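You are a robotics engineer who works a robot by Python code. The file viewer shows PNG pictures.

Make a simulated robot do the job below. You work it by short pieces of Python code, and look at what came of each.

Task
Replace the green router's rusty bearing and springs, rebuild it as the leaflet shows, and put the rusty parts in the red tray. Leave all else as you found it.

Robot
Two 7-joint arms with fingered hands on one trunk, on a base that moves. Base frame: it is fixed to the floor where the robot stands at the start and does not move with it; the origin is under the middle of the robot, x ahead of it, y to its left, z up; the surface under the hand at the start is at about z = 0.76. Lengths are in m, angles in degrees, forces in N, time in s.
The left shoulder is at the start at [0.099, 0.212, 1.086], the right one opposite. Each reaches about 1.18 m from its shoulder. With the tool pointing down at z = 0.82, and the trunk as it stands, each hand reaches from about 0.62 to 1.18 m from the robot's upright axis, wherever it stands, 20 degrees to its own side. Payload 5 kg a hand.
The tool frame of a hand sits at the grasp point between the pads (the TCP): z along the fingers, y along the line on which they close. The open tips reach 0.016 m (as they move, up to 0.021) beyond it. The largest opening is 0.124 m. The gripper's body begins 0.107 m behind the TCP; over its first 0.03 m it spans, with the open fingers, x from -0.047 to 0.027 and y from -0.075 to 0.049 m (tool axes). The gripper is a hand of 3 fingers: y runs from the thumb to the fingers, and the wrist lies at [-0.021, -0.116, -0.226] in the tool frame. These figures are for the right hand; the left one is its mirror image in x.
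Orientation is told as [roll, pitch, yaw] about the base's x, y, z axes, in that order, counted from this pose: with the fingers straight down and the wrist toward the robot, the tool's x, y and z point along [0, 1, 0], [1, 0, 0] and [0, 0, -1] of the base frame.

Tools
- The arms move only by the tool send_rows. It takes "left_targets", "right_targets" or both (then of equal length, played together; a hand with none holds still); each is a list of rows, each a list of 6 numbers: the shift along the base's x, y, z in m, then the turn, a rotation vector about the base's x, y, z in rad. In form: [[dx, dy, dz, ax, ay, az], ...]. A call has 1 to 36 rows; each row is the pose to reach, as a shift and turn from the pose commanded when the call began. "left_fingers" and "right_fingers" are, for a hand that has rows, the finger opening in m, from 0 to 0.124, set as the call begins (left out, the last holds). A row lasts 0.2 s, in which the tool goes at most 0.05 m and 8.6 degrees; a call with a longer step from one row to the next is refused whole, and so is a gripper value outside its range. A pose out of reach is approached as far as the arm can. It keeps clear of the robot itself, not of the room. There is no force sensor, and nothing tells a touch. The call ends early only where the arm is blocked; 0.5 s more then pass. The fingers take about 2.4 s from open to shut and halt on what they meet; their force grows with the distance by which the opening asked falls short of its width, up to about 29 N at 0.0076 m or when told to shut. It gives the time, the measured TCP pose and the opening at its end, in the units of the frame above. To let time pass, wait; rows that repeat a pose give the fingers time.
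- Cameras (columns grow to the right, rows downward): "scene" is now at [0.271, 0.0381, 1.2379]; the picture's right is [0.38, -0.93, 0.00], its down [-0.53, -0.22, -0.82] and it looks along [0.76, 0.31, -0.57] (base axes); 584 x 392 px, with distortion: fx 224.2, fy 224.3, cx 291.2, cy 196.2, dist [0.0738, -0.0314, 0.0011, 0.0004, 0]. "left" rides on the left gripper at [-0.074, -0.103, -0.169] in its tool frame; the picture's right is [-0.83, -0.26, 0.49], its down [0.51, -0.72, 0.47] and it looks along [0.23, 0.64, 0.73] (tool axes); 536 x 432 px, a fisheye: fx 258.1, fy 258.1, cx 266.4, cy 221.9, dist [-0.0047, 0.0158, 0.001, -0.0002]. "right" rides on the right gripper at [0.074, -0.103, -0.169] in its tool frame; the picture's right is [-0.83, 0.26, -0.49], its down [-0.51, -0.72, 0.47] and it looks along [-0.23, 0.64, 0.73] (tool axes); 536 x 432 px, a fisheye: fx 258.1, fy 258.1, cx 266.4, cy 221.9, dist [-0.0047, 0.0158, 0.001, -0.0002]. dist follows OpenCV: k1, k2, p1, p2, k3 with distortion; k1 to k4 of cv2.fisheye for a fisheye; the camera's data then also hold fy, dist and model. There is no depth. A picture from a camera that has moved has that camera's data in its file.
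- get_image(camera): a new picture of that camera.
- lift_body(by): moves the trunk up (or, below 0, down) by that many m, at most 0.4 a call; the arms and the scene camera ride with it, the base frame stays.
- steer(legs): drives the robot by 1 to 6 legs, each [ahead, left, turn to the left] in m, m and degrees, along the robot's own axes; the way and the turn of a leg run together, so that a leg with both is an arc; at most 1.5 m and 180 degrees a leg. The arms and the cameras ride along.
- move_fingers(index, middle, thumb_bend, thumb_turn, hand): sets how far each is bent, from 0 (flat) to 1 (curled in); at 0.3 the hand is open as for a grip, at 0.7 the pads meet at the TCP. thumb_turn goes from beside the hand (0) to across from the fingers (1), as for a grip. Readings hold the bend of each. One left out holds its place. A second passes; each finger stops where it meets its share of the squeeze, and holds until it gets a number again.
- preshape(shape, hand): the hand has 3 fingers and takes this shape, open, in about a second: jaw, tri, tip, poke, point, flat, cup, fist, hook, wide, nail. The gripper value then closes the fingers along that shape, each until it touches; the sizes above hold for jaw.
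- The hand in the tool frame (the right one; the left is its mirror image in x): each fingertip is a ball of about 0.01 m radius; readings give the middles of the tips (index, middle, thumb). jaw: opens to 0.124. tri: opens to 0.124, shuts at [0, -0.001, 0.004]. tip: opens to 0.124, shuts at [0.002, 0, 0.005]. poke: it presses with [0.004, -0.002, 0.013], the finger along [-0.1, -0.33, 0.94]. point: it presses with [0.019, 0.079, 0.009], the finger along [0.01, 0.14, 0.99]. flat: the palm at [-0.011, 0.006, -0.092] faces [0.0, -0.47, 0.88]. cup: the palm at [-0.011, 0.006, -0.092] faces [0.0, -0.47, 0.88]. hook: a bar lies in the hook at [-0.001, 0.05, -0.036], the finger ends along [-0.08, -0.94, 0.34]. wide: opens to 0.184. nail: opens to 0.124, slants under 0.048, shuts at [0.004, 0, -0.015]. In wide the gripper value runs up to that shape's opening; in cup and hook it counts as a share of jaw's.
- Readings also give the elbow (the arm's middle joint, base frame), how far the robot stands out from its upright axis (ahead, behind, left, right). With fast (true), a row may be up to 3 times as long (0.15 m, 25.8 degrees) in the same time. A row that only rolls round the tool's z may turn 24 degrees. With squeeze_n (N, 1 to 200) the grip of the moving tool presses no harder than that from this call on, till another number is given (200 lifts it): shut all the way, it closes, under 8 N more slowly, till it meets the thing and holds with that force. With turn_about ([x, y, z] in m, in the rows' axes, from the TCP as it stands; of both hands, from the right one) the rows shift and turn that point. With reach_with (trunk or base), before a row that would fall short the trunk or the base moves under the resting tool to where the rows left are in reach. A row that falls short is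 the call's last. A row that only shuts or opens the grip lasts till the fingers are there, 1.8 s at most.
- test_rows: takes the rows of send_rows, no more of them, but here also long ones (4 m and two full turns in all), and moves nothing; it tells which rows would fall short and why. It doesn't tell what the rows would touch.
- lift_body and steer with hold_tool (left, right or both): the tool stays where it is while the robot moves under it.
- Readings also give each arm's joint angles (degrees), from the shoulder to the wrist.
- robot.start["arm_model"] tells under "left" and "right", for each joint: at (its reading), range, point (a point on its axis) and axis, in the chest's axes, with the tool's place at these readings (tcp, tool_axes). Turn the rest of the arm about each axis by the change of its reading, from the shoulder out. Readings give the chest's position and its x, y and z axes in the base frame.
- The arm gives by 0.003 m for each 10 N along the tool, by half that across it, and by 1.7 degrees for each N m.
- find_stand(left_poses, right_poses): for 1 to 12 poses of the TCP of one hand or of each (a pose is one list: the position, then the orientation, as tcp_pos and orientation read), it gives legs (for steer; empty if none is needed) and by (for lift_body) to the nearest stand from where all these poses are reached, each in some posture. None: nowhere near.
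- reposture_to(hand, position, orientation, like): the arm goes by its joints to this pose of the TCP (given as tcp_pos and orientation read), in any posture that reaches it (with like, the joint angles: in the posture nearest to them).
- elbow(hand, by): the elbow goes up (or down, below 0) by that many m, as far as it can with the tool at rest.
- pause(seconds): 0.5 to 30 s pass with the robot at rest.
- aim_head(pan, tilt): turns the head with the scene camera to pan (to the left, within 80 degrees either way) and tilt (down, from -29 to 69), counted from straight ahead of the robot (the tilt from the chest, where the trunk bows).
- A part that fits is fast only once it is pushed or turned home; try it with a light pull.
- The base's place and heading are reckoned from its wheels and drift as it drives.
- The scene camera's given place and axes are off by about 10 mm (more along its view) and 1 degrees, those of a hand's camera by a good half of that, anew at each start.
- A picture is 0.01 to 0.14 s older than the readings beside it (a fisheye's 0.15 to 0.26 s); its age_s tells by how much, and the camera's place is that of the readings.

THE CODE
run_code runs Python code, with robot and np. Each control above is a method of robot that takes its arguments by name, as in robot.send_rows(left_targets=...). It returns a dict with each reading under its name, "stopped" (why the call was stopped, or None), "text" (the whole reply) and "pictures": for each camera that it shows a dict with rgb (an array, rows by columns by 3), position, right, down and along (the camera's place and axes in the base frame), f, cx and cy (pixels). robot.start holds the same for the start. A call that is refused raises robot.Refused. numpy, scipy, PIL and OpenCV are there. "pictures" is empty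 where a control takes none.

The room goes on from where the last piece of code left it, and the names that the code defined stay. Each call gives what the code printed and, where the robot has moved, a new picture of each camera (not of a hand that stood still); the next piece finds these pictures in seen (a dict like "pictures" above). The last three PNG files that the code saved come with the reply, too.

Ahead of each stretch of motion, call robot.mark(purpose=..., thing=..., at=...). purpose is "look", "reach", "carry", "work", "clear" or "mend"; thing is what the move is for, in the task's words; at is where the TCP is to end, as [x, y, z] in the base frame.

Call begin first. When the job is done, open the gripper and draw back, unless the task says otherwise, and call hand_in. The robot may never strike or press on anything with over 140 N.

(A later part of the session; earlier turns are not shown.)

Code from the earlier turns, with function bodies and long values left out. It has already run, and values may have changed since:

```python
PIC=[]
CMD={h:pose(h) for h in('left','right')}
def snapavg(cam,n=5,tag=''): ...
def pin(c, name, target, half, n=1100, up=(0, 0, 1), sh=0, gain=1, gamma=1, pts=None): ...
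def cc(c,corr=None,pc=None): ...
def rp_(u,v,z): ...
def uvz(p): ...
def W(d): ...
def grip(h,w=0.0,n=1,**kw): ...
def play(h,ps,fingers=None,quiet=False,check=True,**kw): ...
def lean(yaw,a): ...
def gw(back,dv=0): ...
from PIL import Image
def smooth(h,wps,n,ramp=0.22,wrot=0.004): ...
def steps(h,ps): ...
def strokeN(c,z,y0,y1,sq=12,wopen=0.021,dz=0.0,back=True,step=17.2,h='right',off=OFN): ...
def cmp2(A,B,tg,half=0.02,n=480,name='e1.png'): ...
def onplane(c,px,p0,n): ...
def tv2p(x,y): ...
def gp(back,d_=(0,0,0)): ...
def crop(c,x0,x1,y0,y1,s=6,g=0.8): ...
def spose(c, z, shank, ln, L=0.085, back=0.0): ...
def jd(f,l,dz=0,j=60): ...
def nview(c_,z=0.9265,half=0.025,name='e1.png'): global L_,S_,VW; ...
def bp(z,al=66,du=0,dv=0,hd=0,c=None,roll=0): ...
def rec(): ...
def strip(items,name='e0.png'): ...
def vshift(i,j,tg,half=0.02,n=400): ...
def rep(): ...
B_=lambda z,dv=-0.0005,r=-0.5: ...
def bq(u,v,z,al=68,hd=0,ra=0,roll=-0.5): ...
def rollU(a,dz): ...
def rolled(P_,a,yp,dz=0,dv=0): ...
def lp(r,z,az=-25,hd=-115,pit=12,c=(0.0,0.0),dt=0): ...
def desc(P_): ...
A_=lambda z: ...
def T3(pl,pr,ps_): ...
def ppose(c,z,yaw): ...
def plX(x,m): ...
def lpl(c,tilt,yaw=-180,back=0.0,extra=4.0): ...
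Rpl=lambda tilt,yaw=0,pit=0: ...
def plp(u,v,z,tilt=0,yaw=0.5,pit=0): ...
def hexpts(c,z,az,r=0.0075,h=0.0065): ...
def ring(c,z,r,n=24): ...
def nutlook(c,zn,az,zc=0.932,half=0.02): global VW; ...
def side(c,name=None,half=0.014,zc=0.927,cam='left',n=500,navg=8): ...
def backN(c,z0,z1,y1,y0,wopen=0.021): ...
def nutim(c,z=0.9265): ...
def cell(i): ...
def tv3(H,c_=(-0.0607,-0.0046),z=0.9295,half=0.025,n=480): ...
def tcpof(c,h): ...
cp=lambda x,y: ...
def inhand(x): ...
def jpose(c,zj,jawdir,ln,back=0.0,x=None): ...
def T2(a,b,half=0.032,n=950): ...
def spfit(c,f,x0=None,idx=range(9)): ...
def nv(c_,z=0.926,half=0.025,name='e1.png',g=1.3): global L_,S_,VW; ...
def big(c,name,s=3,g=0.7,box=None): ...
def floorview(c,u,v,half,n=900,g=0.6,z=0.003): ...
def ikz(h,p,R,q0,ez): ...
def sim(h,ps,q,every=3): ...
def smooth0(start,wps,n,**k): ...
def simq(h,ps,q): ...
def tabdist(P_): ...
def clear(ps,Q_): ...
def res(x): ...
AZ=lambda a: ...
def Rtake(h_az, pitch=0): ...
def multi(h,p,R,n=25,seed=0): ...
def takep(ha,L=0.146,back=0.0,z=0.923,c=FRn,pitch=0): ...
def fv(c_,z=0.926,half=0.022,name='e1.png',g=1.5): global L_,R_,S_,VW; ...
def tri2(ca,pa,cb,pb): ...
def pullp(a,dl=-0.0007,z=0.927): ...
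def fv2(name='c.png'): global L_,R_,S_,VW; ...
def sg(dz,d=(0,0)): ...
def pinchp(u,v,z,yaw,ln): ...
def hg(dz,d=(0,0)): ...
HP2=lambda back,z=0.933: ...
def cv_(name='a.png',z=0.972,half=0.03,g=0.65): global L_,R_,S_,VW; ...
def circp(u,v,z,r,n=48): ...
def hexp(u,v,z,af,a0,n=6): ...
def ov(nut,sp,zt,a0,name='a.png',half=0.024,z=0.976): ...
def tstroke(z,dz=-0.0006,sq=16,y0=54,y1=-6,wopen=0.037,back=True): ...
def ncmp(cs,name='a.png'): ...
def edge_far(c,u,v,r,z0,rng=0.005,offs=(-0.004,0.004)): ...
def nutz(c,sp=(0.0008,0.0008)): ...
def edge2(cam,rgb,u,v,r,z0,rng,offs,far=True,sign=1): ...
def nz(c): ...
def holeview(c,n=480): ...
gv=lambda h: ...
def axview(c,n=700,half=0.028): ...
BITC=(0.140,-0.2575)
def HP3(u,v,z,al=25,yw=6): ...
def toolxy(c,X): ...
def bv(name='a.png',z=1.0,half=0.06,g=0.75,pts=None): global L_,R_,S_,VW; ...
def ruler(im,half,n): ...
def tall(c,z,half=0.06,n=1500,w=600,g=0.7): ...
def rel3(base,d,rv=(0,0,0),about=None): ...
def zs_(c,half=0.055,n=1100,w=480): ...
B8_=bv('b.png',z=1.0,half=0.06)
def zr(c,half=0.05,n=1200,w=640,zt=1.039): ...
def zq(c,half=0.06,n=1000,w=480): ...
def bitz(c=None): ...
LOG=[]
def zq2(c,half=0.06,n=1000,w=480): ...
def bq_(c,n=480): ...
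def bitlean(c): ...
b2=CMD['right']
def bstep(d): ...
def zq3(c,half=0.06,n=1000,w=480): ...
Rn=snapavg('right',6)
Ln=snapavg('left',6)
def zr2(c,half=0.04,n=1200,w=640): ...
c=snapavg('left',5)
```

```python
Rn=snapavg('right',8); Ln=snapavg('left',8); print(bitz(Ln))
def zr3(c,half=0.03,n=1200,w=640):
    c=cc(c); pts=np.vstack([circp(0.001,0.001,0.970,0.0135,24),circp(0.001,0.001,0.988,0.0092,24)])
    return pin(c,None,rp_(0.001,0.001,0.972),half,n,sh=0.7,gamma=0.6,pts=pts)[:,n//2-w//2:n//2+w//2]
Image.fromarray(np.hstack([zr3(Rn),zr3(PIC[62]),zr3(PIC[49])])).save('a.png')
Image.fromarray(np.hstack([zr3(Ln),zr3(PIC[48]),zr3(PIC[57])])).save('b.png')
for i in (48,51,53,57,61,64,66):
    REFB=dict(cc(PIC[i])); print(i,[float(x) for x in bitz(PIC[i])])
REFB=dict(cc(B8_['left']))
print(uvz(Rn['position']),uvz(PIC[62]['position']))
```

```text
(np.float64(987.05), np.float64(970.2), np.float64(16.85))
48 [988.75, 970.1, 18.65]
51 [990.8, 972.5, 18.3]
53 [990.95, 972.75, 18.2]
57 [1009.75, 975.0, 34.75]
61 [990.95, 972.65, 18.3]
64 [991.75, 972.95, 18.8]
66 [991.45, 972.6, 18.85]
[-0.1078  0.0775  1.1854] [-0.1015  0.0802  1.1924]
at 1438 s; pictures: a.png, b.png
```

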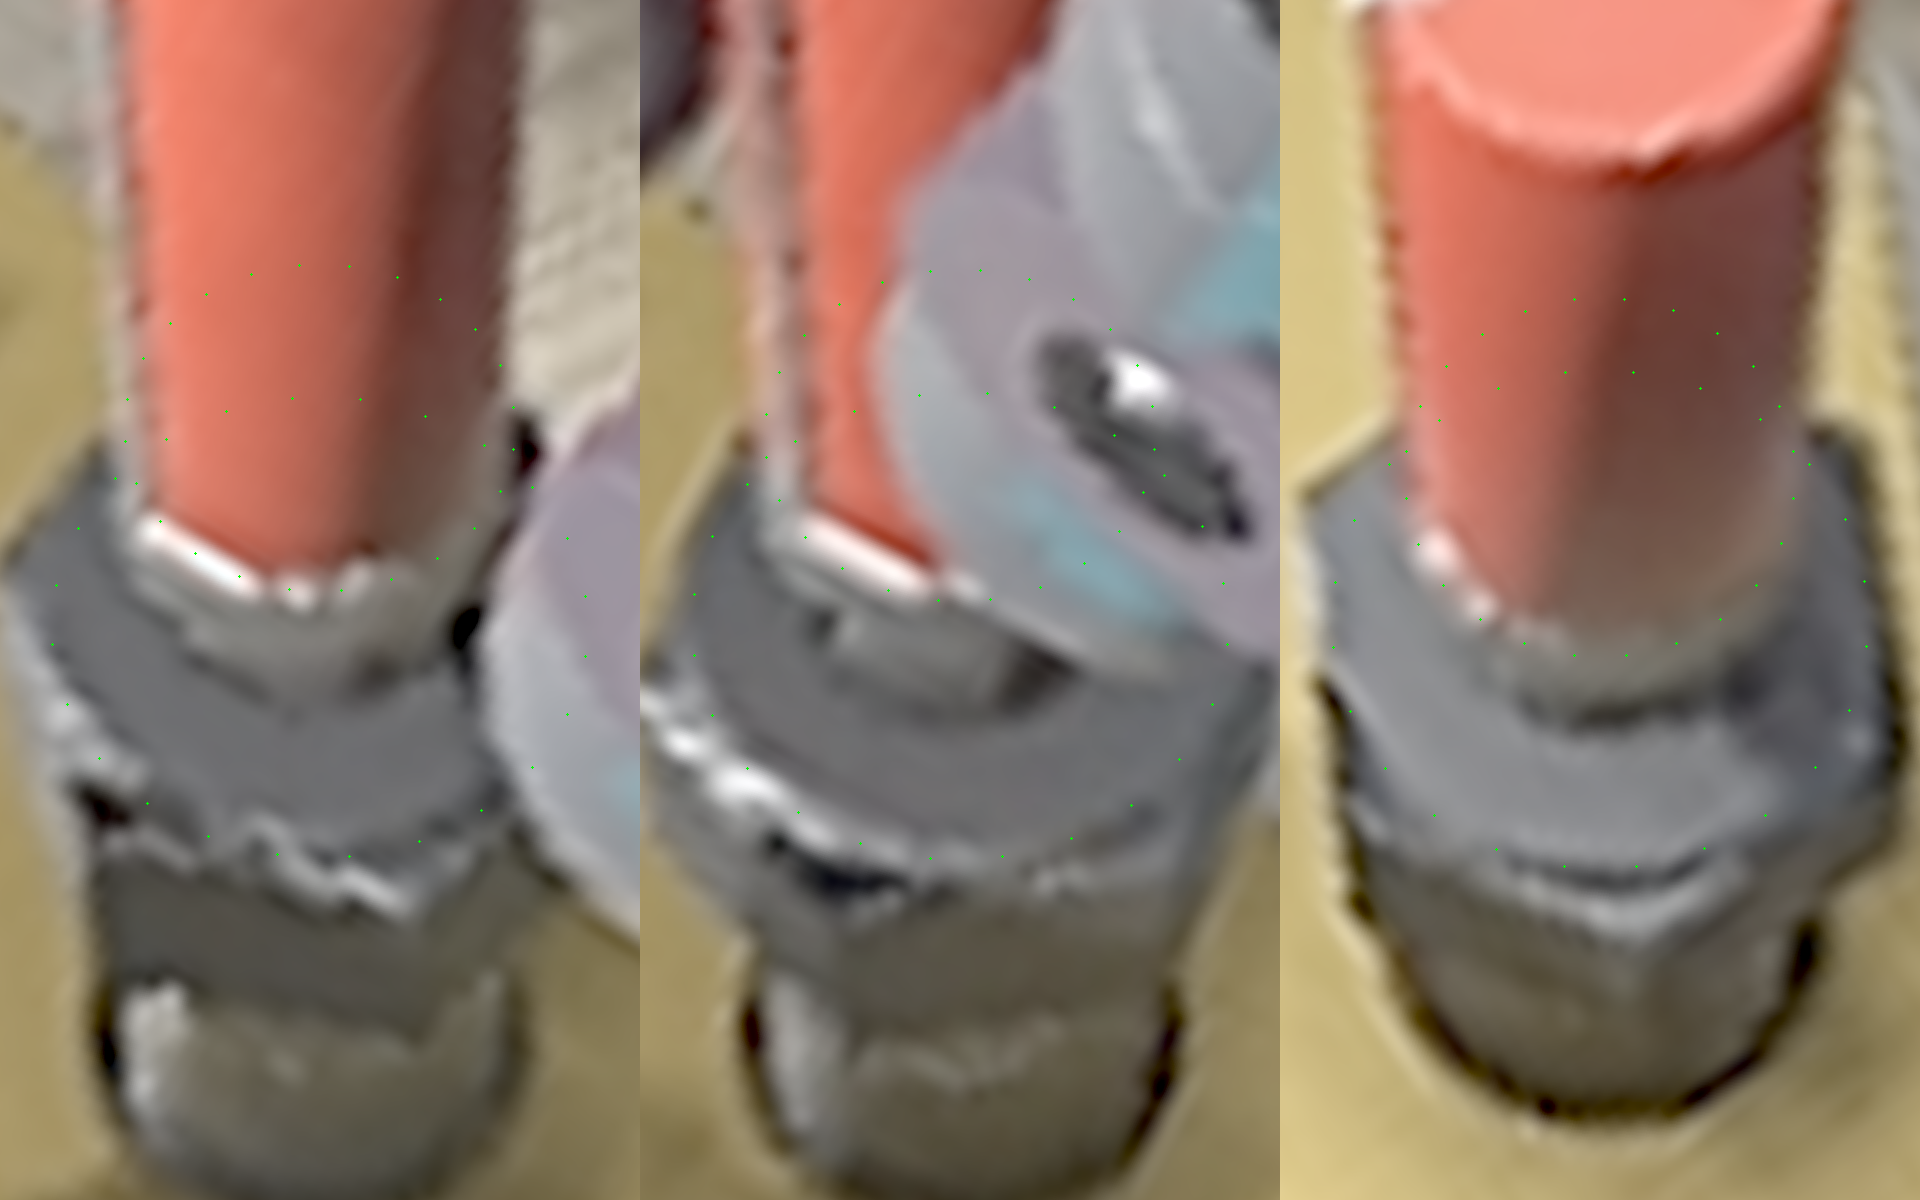

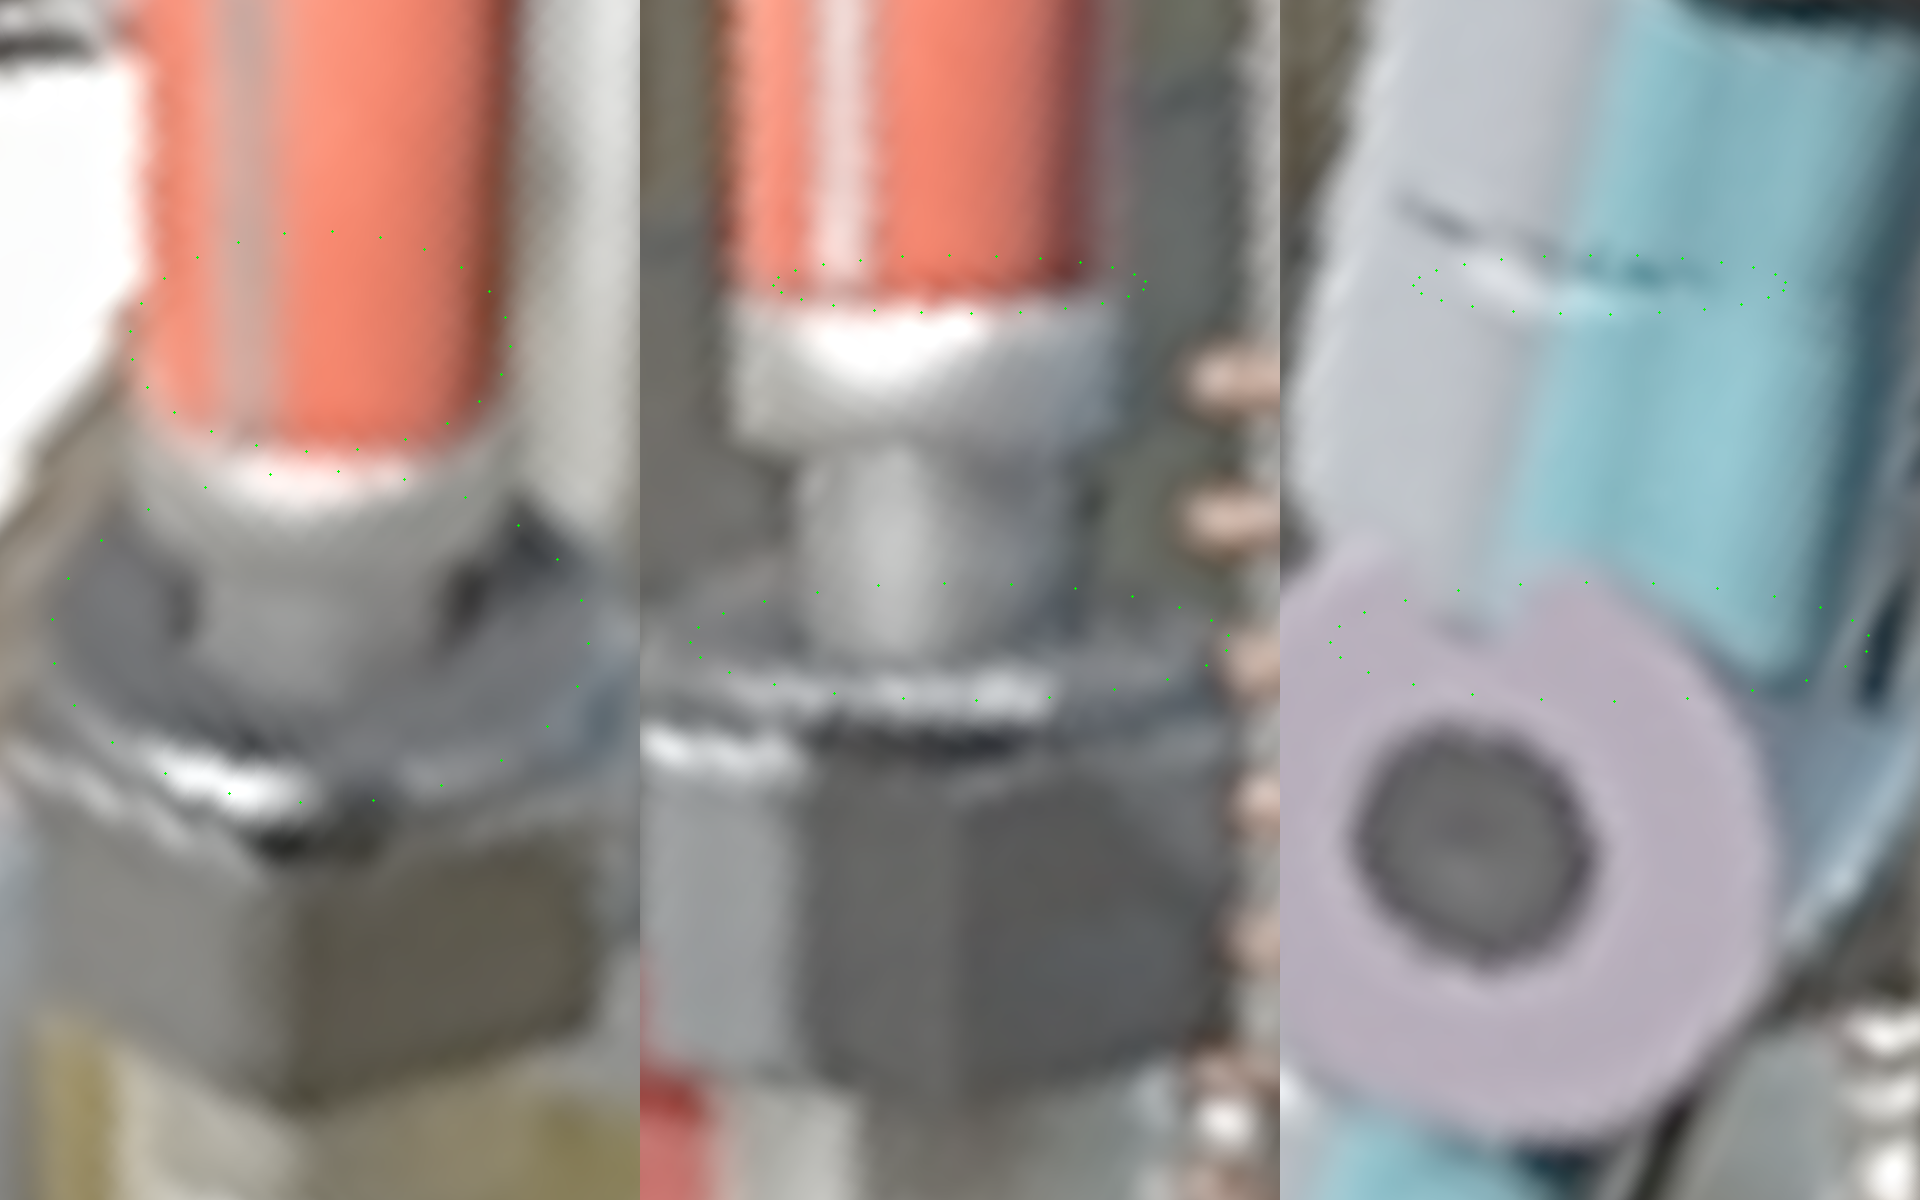

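```python
b2=CMD['right']
robot.mark(purpose='mend',thing='bit',at=[float(x) for x in b2[0]+[0,0,0.003]])
grip('right',0,squeeze_n=24); c=snapavg('left',4); LOG.append(c); print([float(x) for x in bitz(c)],bitlean(c))
for dz in (4.5,6.2,7.2):
    m=bstep((0.3,0,dz))
    if m[2]>17.5: break
Image.fromarray(np.hstack([zs_(c) for c in LOG[-4:]])).save('a.png')
```

```text
right [0.5523, 0.1441, 1.0177] [-0.2, -0.7, 10.7] w 0.01 q [125.1, 18.3, -96.8, 126.0, 56.1, -87.7, 99.8] elb [0.5349, -0.3277, 1.2995] t 1439.9  
[[0.0087, 0.0142, 0.0044], [-0.0168, 0.0112, 0.0048], [0.0016, -0.0139, 0.0038]] give [1.7 1.1 1.2]
[986.15, 969.95, 16.2] [2.0, 2.3]
(0.3, 0, 4.5) [986.65, 970.3, 16.35] [1.6, 2.1] tcp [0.5538 0.1439 1.0185] give [ 2.9  0.9 -2.5]
(0.3, 0, 6.2) [988.3, 970.25, 18.05] [1.0, 1.1] tcp [0.5524 0.1442 1.0201] give [ 1.5  1.2 -2.6]
at 1441 s; pictures: scene, right, a.png
```

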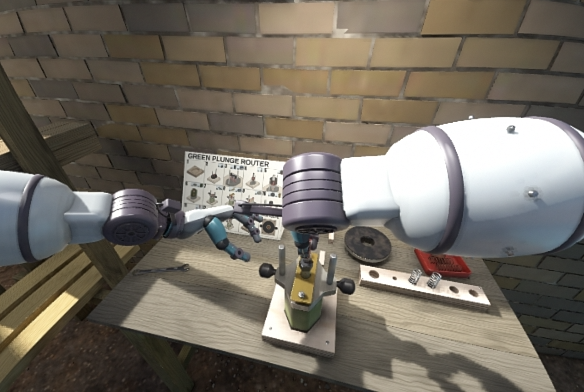

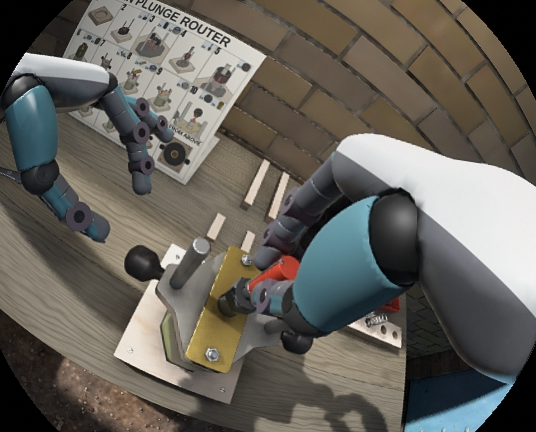

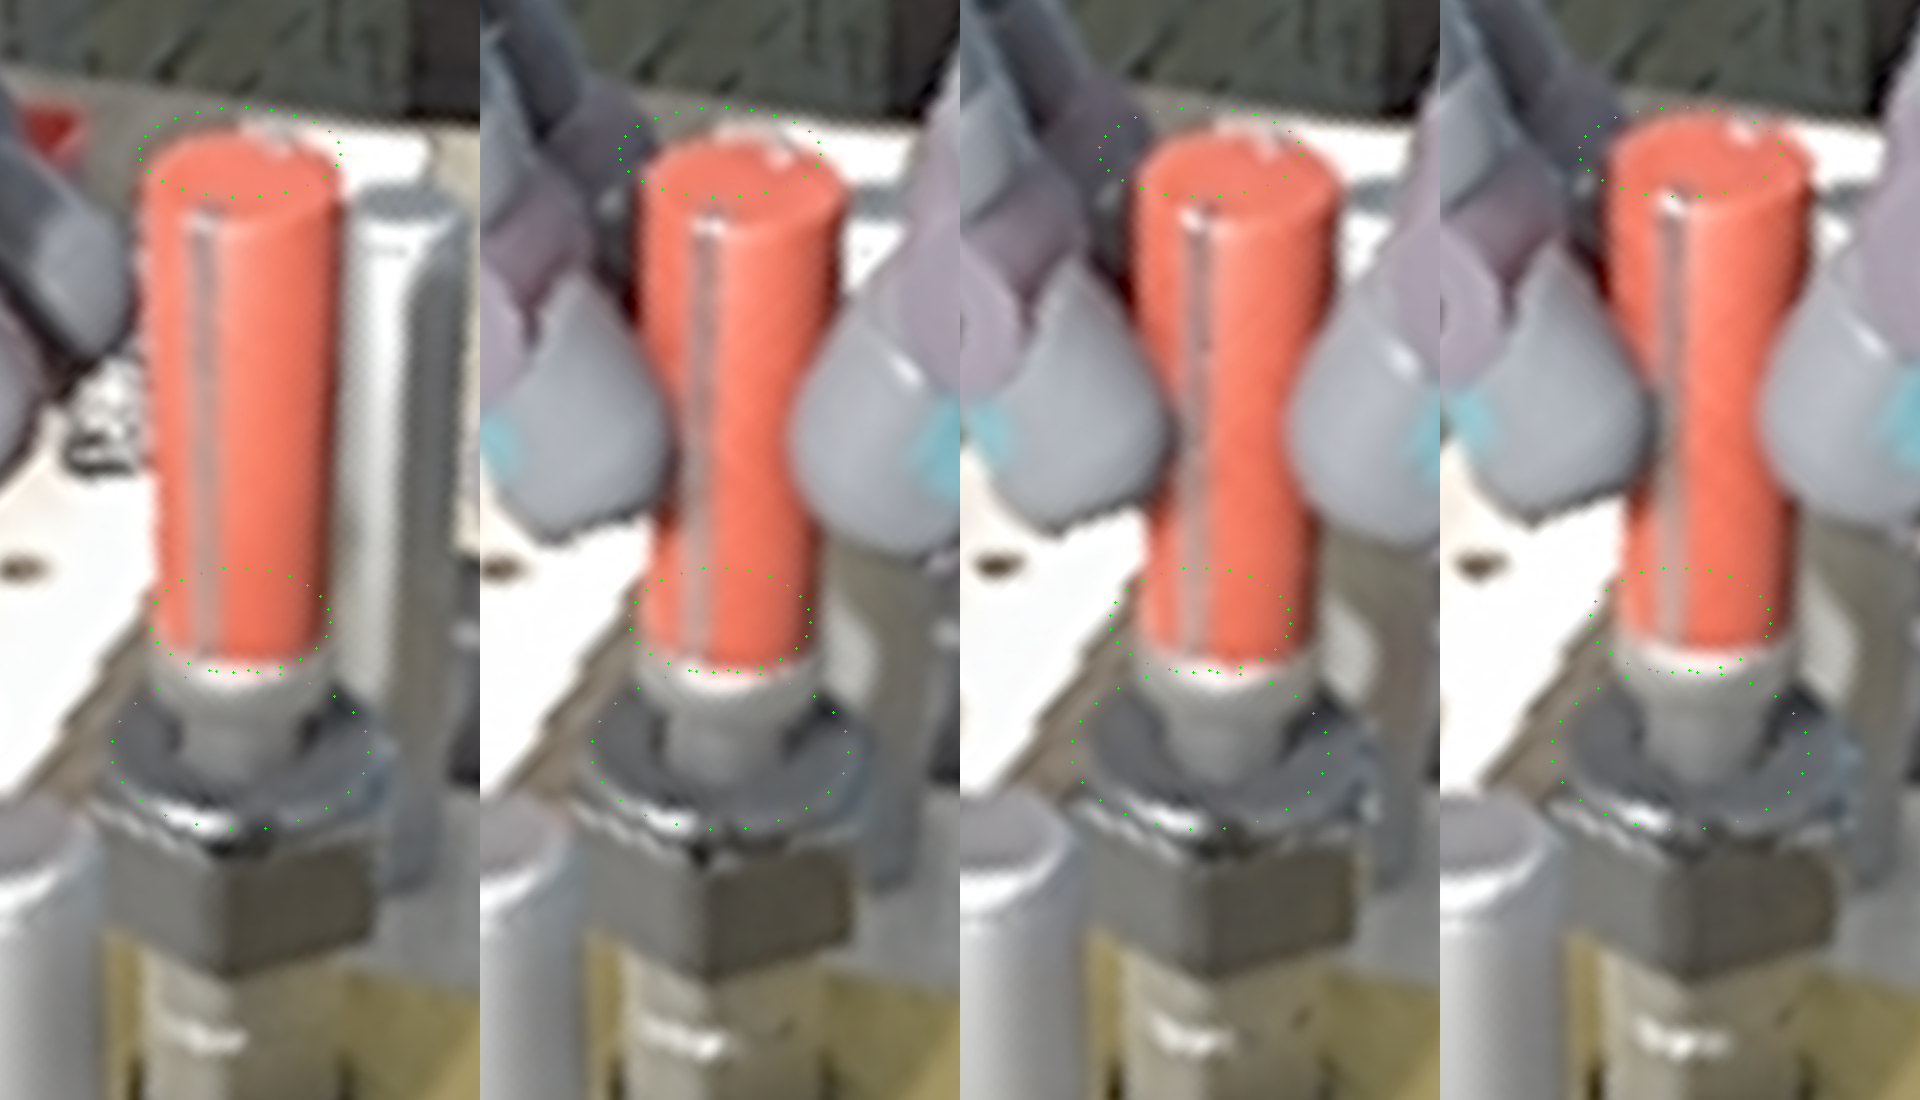

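```python
robot.mark(purpose='clear',thing='bit',at=[float(x) for x in rel3(b2,(1.5,0,4.4))[0]])
play('right',[rel3(b2,(1.5,0,4.4))],quiet=True); c=snapavg('left',4); LOG.append(c); print([float(x) for x in bitz(c)],bitlean(c))
grip('right',0.04); c=snapavg('left',6); LOG.append(c); print([float(x) for x in bitz(c)],bitlean(c))
Image.fromarray(np.hstack([zs_(c) for c in LOG[-3:]+[PIC[48]]])).save('a.png')
```

```text
[988.45, 969.95, 18.5] [0.3, 0.1]
right [0.5531, 0.144, 1.022] [-0.2, -0.7, 10.7] w 0.0415 q [125.3, 18.4, -96.3, 125.8, 56.6, -87.9, 99.4] elb [0.5328, -0.3293, 1.3044] t 1443.4  
[[0.009, 0.0295, 0.0052], [-0.0148, 0.0295, 0.0052], [-0.0003, -0.0306, 0.0029]] give [1.  0.8 1.1]
[989.6, 970.5, 19.1] [-0.7, -0.6]
at 1443 s; pictures: scene, right, a.png
```

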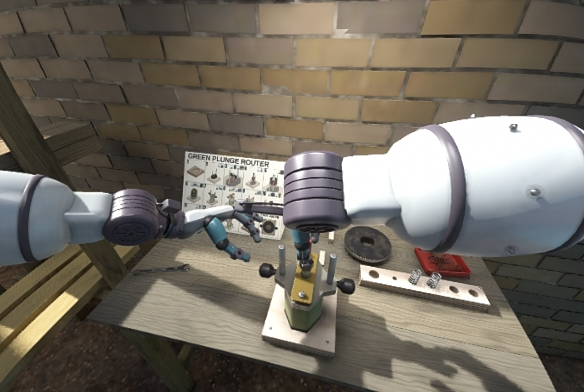

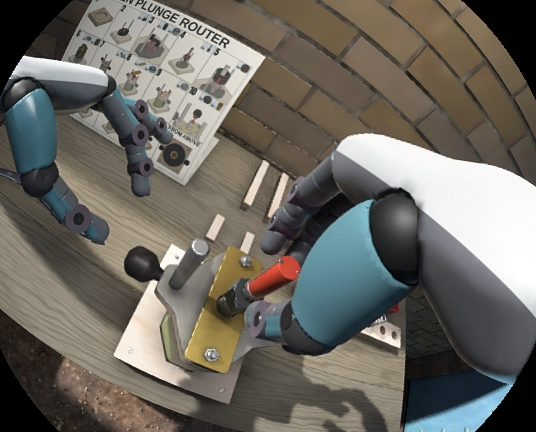

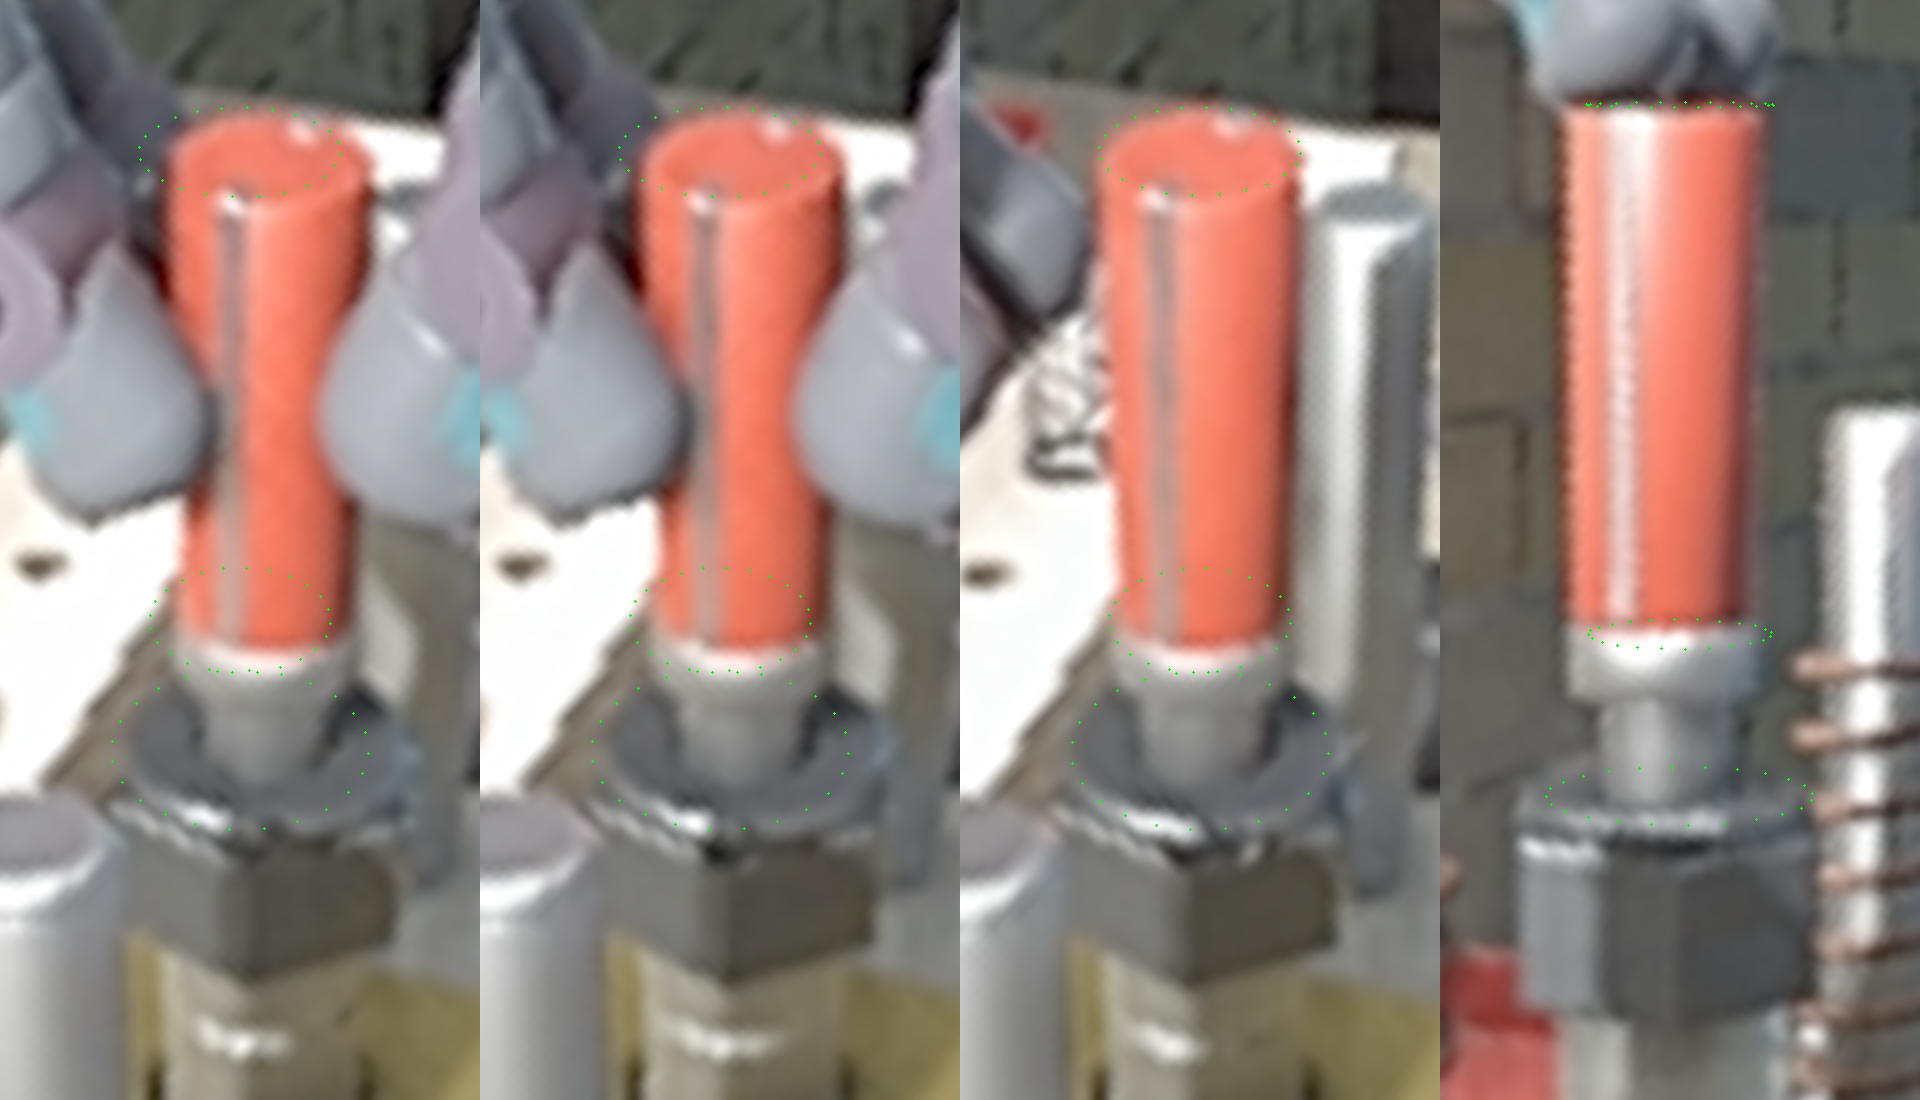

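```python
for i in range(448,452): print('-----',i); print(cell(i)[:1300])
L=[(c['id'],c['cam'],c['st']['clock'],uvz(c['position']).round(2).tolist()) for c in PIC if c['cam']=='right' and uvz(c['position'])[1]<-0.12]
print(L)
```

```text
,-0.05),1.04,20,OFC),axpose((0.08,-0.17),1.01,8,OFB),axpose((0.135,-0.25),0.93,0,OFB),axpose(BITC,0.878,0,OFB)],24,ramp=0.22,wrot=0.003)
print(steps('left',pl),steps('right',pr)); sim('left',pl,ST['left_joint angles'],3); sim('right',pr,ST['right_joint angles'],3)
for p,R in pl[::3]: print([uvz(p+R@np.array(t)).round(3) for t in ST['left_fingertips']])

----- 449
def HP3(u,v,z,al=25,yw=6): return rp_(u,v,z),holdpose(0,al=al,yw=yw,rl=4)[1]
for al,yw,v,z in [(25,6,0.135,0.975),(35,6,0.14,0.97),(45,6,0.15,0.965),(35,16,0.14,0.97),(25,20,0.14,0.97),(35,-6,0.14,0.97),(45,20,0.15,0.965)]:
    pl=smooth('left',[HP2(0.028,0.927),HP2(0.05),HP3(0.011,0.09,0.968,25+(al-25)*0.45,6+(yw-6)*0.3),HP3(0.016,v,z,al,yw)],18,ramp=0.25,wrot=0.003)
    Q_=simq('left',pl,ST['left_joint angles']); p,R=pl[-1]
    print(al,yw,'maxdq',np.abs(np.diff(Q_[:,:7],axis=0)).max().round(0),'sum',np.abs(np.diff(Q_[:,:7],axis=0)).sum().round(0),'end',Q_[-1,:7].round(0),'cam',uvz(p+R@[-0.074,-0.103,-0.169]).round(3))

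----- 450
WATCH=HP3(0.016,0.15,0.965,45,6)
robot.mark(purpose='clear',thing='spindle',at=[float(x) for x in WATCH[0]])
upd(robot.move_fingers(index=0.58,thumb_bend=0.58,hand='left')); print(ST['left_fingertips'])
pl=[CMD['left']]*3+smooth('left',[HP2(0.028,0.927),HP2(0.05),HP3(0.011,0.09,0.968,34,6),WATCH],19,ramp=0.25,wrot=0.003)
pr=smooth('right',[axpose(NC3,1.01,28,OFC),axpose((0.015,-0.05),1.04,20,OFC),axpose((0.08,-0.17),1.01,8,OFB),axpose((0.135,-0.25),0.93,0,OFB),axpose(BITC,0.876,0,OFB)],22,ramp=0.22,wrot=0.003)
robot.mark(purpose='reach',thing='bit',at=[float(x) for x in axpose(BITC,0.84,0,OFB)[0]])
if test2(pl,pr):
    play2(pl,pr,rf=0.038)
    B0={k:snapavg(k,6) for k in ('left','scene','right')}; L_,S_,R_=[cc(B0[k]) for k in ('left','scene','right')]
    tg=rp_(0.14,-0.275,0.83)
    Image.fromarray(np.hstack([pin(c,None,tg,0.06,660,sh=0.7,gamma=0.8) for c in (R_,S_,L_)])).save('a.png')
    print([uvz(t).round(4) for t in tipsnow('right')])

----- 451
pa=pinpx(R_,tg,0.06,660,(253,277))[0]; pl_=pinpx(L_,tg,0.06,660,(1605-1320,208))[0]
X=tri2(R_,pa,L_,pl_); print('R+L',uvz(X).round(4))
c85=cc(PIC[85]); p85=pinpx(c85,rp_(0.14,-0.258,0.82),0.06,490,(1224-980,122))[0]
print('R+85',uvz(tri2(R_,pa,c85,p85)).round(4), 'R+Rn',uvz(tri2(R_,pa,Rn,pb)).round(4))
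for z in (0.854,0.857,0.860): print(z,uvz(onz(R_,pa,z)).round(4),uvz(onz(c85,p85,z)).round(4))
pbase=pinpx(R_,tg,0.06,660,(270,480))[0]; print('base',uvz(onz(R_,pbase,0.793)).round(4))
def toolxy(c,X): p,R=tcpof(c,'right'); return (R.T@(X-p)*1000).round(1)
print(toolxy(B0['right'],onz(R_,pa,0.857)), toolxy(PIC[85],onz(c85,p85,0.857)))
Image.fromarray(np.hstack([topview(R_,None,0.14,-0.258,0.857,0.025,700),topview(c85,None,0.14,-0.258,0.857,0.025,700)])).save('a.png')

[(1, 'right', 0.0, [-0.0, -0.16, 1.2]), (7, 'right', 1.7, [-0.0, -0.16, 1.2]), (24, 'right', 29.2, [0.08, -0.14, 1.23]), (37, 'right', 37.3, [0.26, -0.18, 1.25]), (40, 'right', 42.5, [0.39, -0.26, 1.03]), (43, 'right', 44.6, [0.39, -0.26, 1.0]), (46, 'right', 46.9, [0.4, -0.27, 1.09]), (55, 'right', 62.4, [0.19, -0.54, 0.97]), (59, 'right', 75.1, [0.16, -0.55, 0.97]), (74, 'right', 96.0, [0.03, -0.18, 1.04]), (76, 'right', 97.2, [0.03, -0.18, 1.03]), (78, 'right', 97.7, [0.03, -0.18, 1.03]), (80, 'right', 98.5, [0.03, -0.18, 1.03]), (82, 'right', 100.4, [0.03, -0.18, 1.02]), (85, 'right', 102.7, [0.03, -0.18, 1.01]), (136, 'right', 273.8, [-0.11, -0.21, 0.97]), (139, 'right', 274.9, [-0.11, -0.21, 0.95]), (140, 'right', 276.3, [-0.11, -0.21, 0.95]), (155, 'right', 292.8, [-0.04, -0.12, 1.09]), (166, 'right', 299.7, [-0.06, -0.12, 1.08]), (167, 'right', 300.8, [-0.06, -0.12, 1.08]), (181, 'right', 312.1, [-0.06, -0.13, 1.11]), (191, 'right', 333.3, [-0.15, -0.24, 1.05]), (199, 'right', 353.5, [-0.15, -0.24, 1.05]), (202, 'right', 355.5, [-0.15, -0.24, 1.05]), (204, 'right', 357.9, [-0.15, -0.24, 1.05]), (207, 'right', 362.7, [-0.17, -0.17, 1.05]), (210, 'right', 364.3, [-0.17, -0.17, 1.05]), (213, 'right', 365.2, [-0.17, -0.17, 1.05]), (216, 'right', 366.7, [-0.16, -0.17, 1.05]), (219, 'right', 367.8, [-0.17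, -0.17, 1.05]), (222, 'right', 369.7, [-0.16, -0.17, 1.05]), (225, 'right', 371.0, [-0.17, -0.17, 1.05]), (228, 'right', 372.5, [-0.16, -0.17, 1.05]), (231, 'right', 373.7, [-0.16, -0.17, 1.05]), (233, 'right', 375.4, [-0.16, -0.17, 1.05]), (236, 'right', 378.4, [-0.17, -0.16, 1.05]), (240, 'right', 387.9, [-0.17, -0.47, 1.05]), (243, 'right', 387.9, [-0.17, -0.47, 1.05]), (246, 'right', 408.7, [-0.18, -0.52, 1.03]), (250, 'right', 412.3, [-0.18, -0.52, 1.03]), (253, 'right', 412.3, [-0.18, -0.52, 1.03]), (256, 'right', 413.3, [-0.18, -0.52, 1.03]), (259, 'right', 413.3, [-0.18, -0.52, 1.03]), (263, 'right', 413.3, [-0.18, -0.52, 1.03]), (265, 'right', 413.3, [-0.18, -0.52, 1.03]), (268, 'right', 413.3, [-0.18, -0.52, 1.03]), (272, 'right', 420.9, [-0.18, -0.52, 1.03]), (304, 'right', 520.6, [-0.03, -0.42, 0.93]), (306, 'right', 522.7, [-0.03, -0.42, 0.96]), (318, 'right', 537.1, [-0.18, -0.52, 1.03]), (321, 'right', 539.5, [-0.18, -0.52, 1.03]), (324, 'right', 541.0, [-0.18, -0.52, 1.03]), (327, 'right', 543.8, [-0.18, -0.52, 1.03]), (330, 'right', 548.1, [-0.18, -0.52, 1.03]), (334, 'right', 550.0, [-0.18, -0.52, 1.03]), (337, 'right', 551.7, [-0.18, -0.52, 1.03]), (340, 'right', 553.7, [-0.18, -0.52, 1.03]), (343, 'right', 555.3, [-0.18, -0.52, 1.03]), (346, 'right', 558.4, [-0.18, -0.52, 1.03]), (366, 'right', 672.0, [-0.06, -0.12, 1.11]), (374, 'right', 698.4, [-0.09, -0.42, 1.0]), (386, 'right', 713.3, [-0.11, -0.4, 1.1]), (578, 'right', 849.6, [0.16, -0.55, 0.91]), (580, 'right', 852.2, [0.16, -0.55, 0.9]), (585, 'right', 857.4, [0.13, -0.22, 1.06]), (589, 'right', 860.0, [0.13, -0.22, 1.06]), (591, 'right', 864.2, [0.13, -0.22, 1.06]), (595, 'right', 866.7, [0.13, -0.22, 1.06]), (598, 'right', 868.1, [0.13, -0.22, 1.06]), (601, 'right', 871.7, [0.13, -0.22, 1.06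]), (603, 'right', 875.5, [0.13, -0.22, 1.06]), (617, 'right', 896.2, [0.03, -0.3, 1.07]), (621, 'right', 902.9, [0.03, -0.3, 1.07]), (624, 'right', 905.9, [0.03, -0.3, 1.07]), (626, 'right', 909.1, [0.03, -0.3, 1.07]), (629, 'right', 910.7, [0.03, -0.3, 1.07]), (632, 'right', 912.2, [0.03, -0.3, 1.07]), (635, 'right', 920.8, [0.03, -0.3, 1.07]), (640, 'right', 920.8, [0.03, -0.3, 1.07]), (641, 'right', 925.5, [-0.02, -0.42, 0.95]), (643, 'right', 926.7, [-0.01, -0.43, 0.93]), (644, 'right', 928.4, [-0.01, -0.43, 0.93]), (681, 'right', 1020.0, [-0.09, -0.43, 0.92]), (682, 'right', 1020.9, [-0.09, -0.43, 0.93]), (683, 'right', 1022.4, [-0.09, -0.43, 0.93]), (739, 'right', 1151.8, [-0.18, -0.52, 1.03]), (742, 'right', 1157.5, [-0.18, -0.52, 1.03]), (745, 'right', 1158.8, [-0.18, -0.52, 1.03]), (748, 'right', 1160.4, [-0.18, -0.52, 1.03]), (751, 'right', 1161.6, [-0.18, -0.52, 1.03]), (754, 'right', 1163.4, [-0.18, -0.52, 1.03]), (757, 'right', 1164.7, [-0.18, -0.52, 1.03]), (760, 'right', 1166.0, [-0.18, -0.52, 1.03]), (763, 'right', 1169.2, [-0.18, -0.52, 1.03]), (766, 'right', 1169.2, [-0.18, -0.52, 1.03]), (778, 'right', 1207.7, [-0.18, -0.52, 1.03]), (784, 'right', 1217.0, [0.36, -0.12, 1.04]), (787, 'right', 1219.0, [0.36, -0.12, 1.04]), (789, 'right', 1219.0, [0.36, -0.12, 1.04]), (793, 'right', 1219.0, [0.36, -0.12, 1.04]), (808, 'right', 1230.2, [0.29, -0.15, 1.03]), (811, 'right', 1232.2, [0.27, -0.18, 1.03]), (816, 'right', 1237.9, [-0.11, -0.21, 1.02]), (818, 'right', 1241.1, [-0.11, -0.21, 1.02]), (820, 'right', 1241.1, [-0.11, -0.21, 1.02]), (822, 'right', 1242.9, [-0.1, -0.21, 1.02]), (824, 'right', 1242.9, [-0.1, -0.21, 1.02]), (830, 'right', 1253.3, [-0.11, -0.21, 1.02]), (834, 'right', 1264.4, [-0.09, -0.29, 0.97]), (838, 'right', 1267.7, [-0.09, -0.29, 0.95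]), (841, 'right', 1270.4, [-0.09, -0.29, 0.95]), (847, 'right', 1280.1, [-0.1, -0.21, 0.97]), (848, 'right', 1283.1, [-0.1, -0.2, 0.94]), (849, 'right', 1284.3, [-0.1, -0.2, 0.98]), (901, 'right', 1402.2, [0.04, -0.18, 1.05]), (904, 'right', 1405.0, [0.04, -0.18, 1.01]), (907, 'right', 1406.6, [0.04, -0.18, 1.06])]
at 1443 s; pictures: none, as the robot has not moved
```

```python
tg=rp_(0.14,-0.335,0.815)
Image.fromarray(np.vstack([np.hstack([pin(cc(PIC[i]),None,tg,0.06,660,sh=0.7,gamma=0.8) for i in row]) for row in ((901,904,907),(617,641,585))])).save('a.png')
print(BITC)
Image.fromarray(np.hstack([pin(cc(PIC[i]),None,rp_(0.002,v,0.955),0.06,660,sh=0.7,gamma=0.8) for i,v in ((48,0.06),(51,-0.06),(52,-0.06))])).save('b.png')
for i in (51,52,53,54,57,58): print(i,PIC[i]['st']['right_fingertips'],uvz(np.array(PIC[i]['st']['right_tcp_pos'])).round(4))
```

```text
(0.14, -0.2575)
51 [[0.0085, 0.0148, 0.0051], [-0.0163, 0.016, 0.0044], [0.0006, -0.0178, 0.0042]] [-0.0006 -0.0546  0.9617]
52 [[0.0085, 0.0148, 0.0051], [-0.0163, 0.016, 0.0044], [0.0006, -0.0178, 0.0042]] [-0.0006 -0.0546  0.9617]
53 [[0.0085, 0.0148, 0.0051], [-0.0163, 0.016, 0.0044], [0.0011, -0.0183, 0.0041]] [ 0.002  -0.0566  1.0718]
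54 [[0.0085, 0.0148, 0.0051], [-0.0163, 0.016, 0.0044], [0.0011, -0.0183, 0.0041]] [ 0.002  -0.0566  1.0718]
57 [[0.0076, 0.0143, 0.0053], [-0.0169, 0.013, 0.0053], [0.0001, -0.0218, 0.0038]] [0.0027 0.0644 0.9612]
58 [[0.0076, 0.0143, 0.0053], [-0.0169, 0.013, 0.0053], [0.0001, -0.0218, 0.0038]] [0.0027 0.0644 0.9612]
at 1443 s; pictures: a.png, b.png
```

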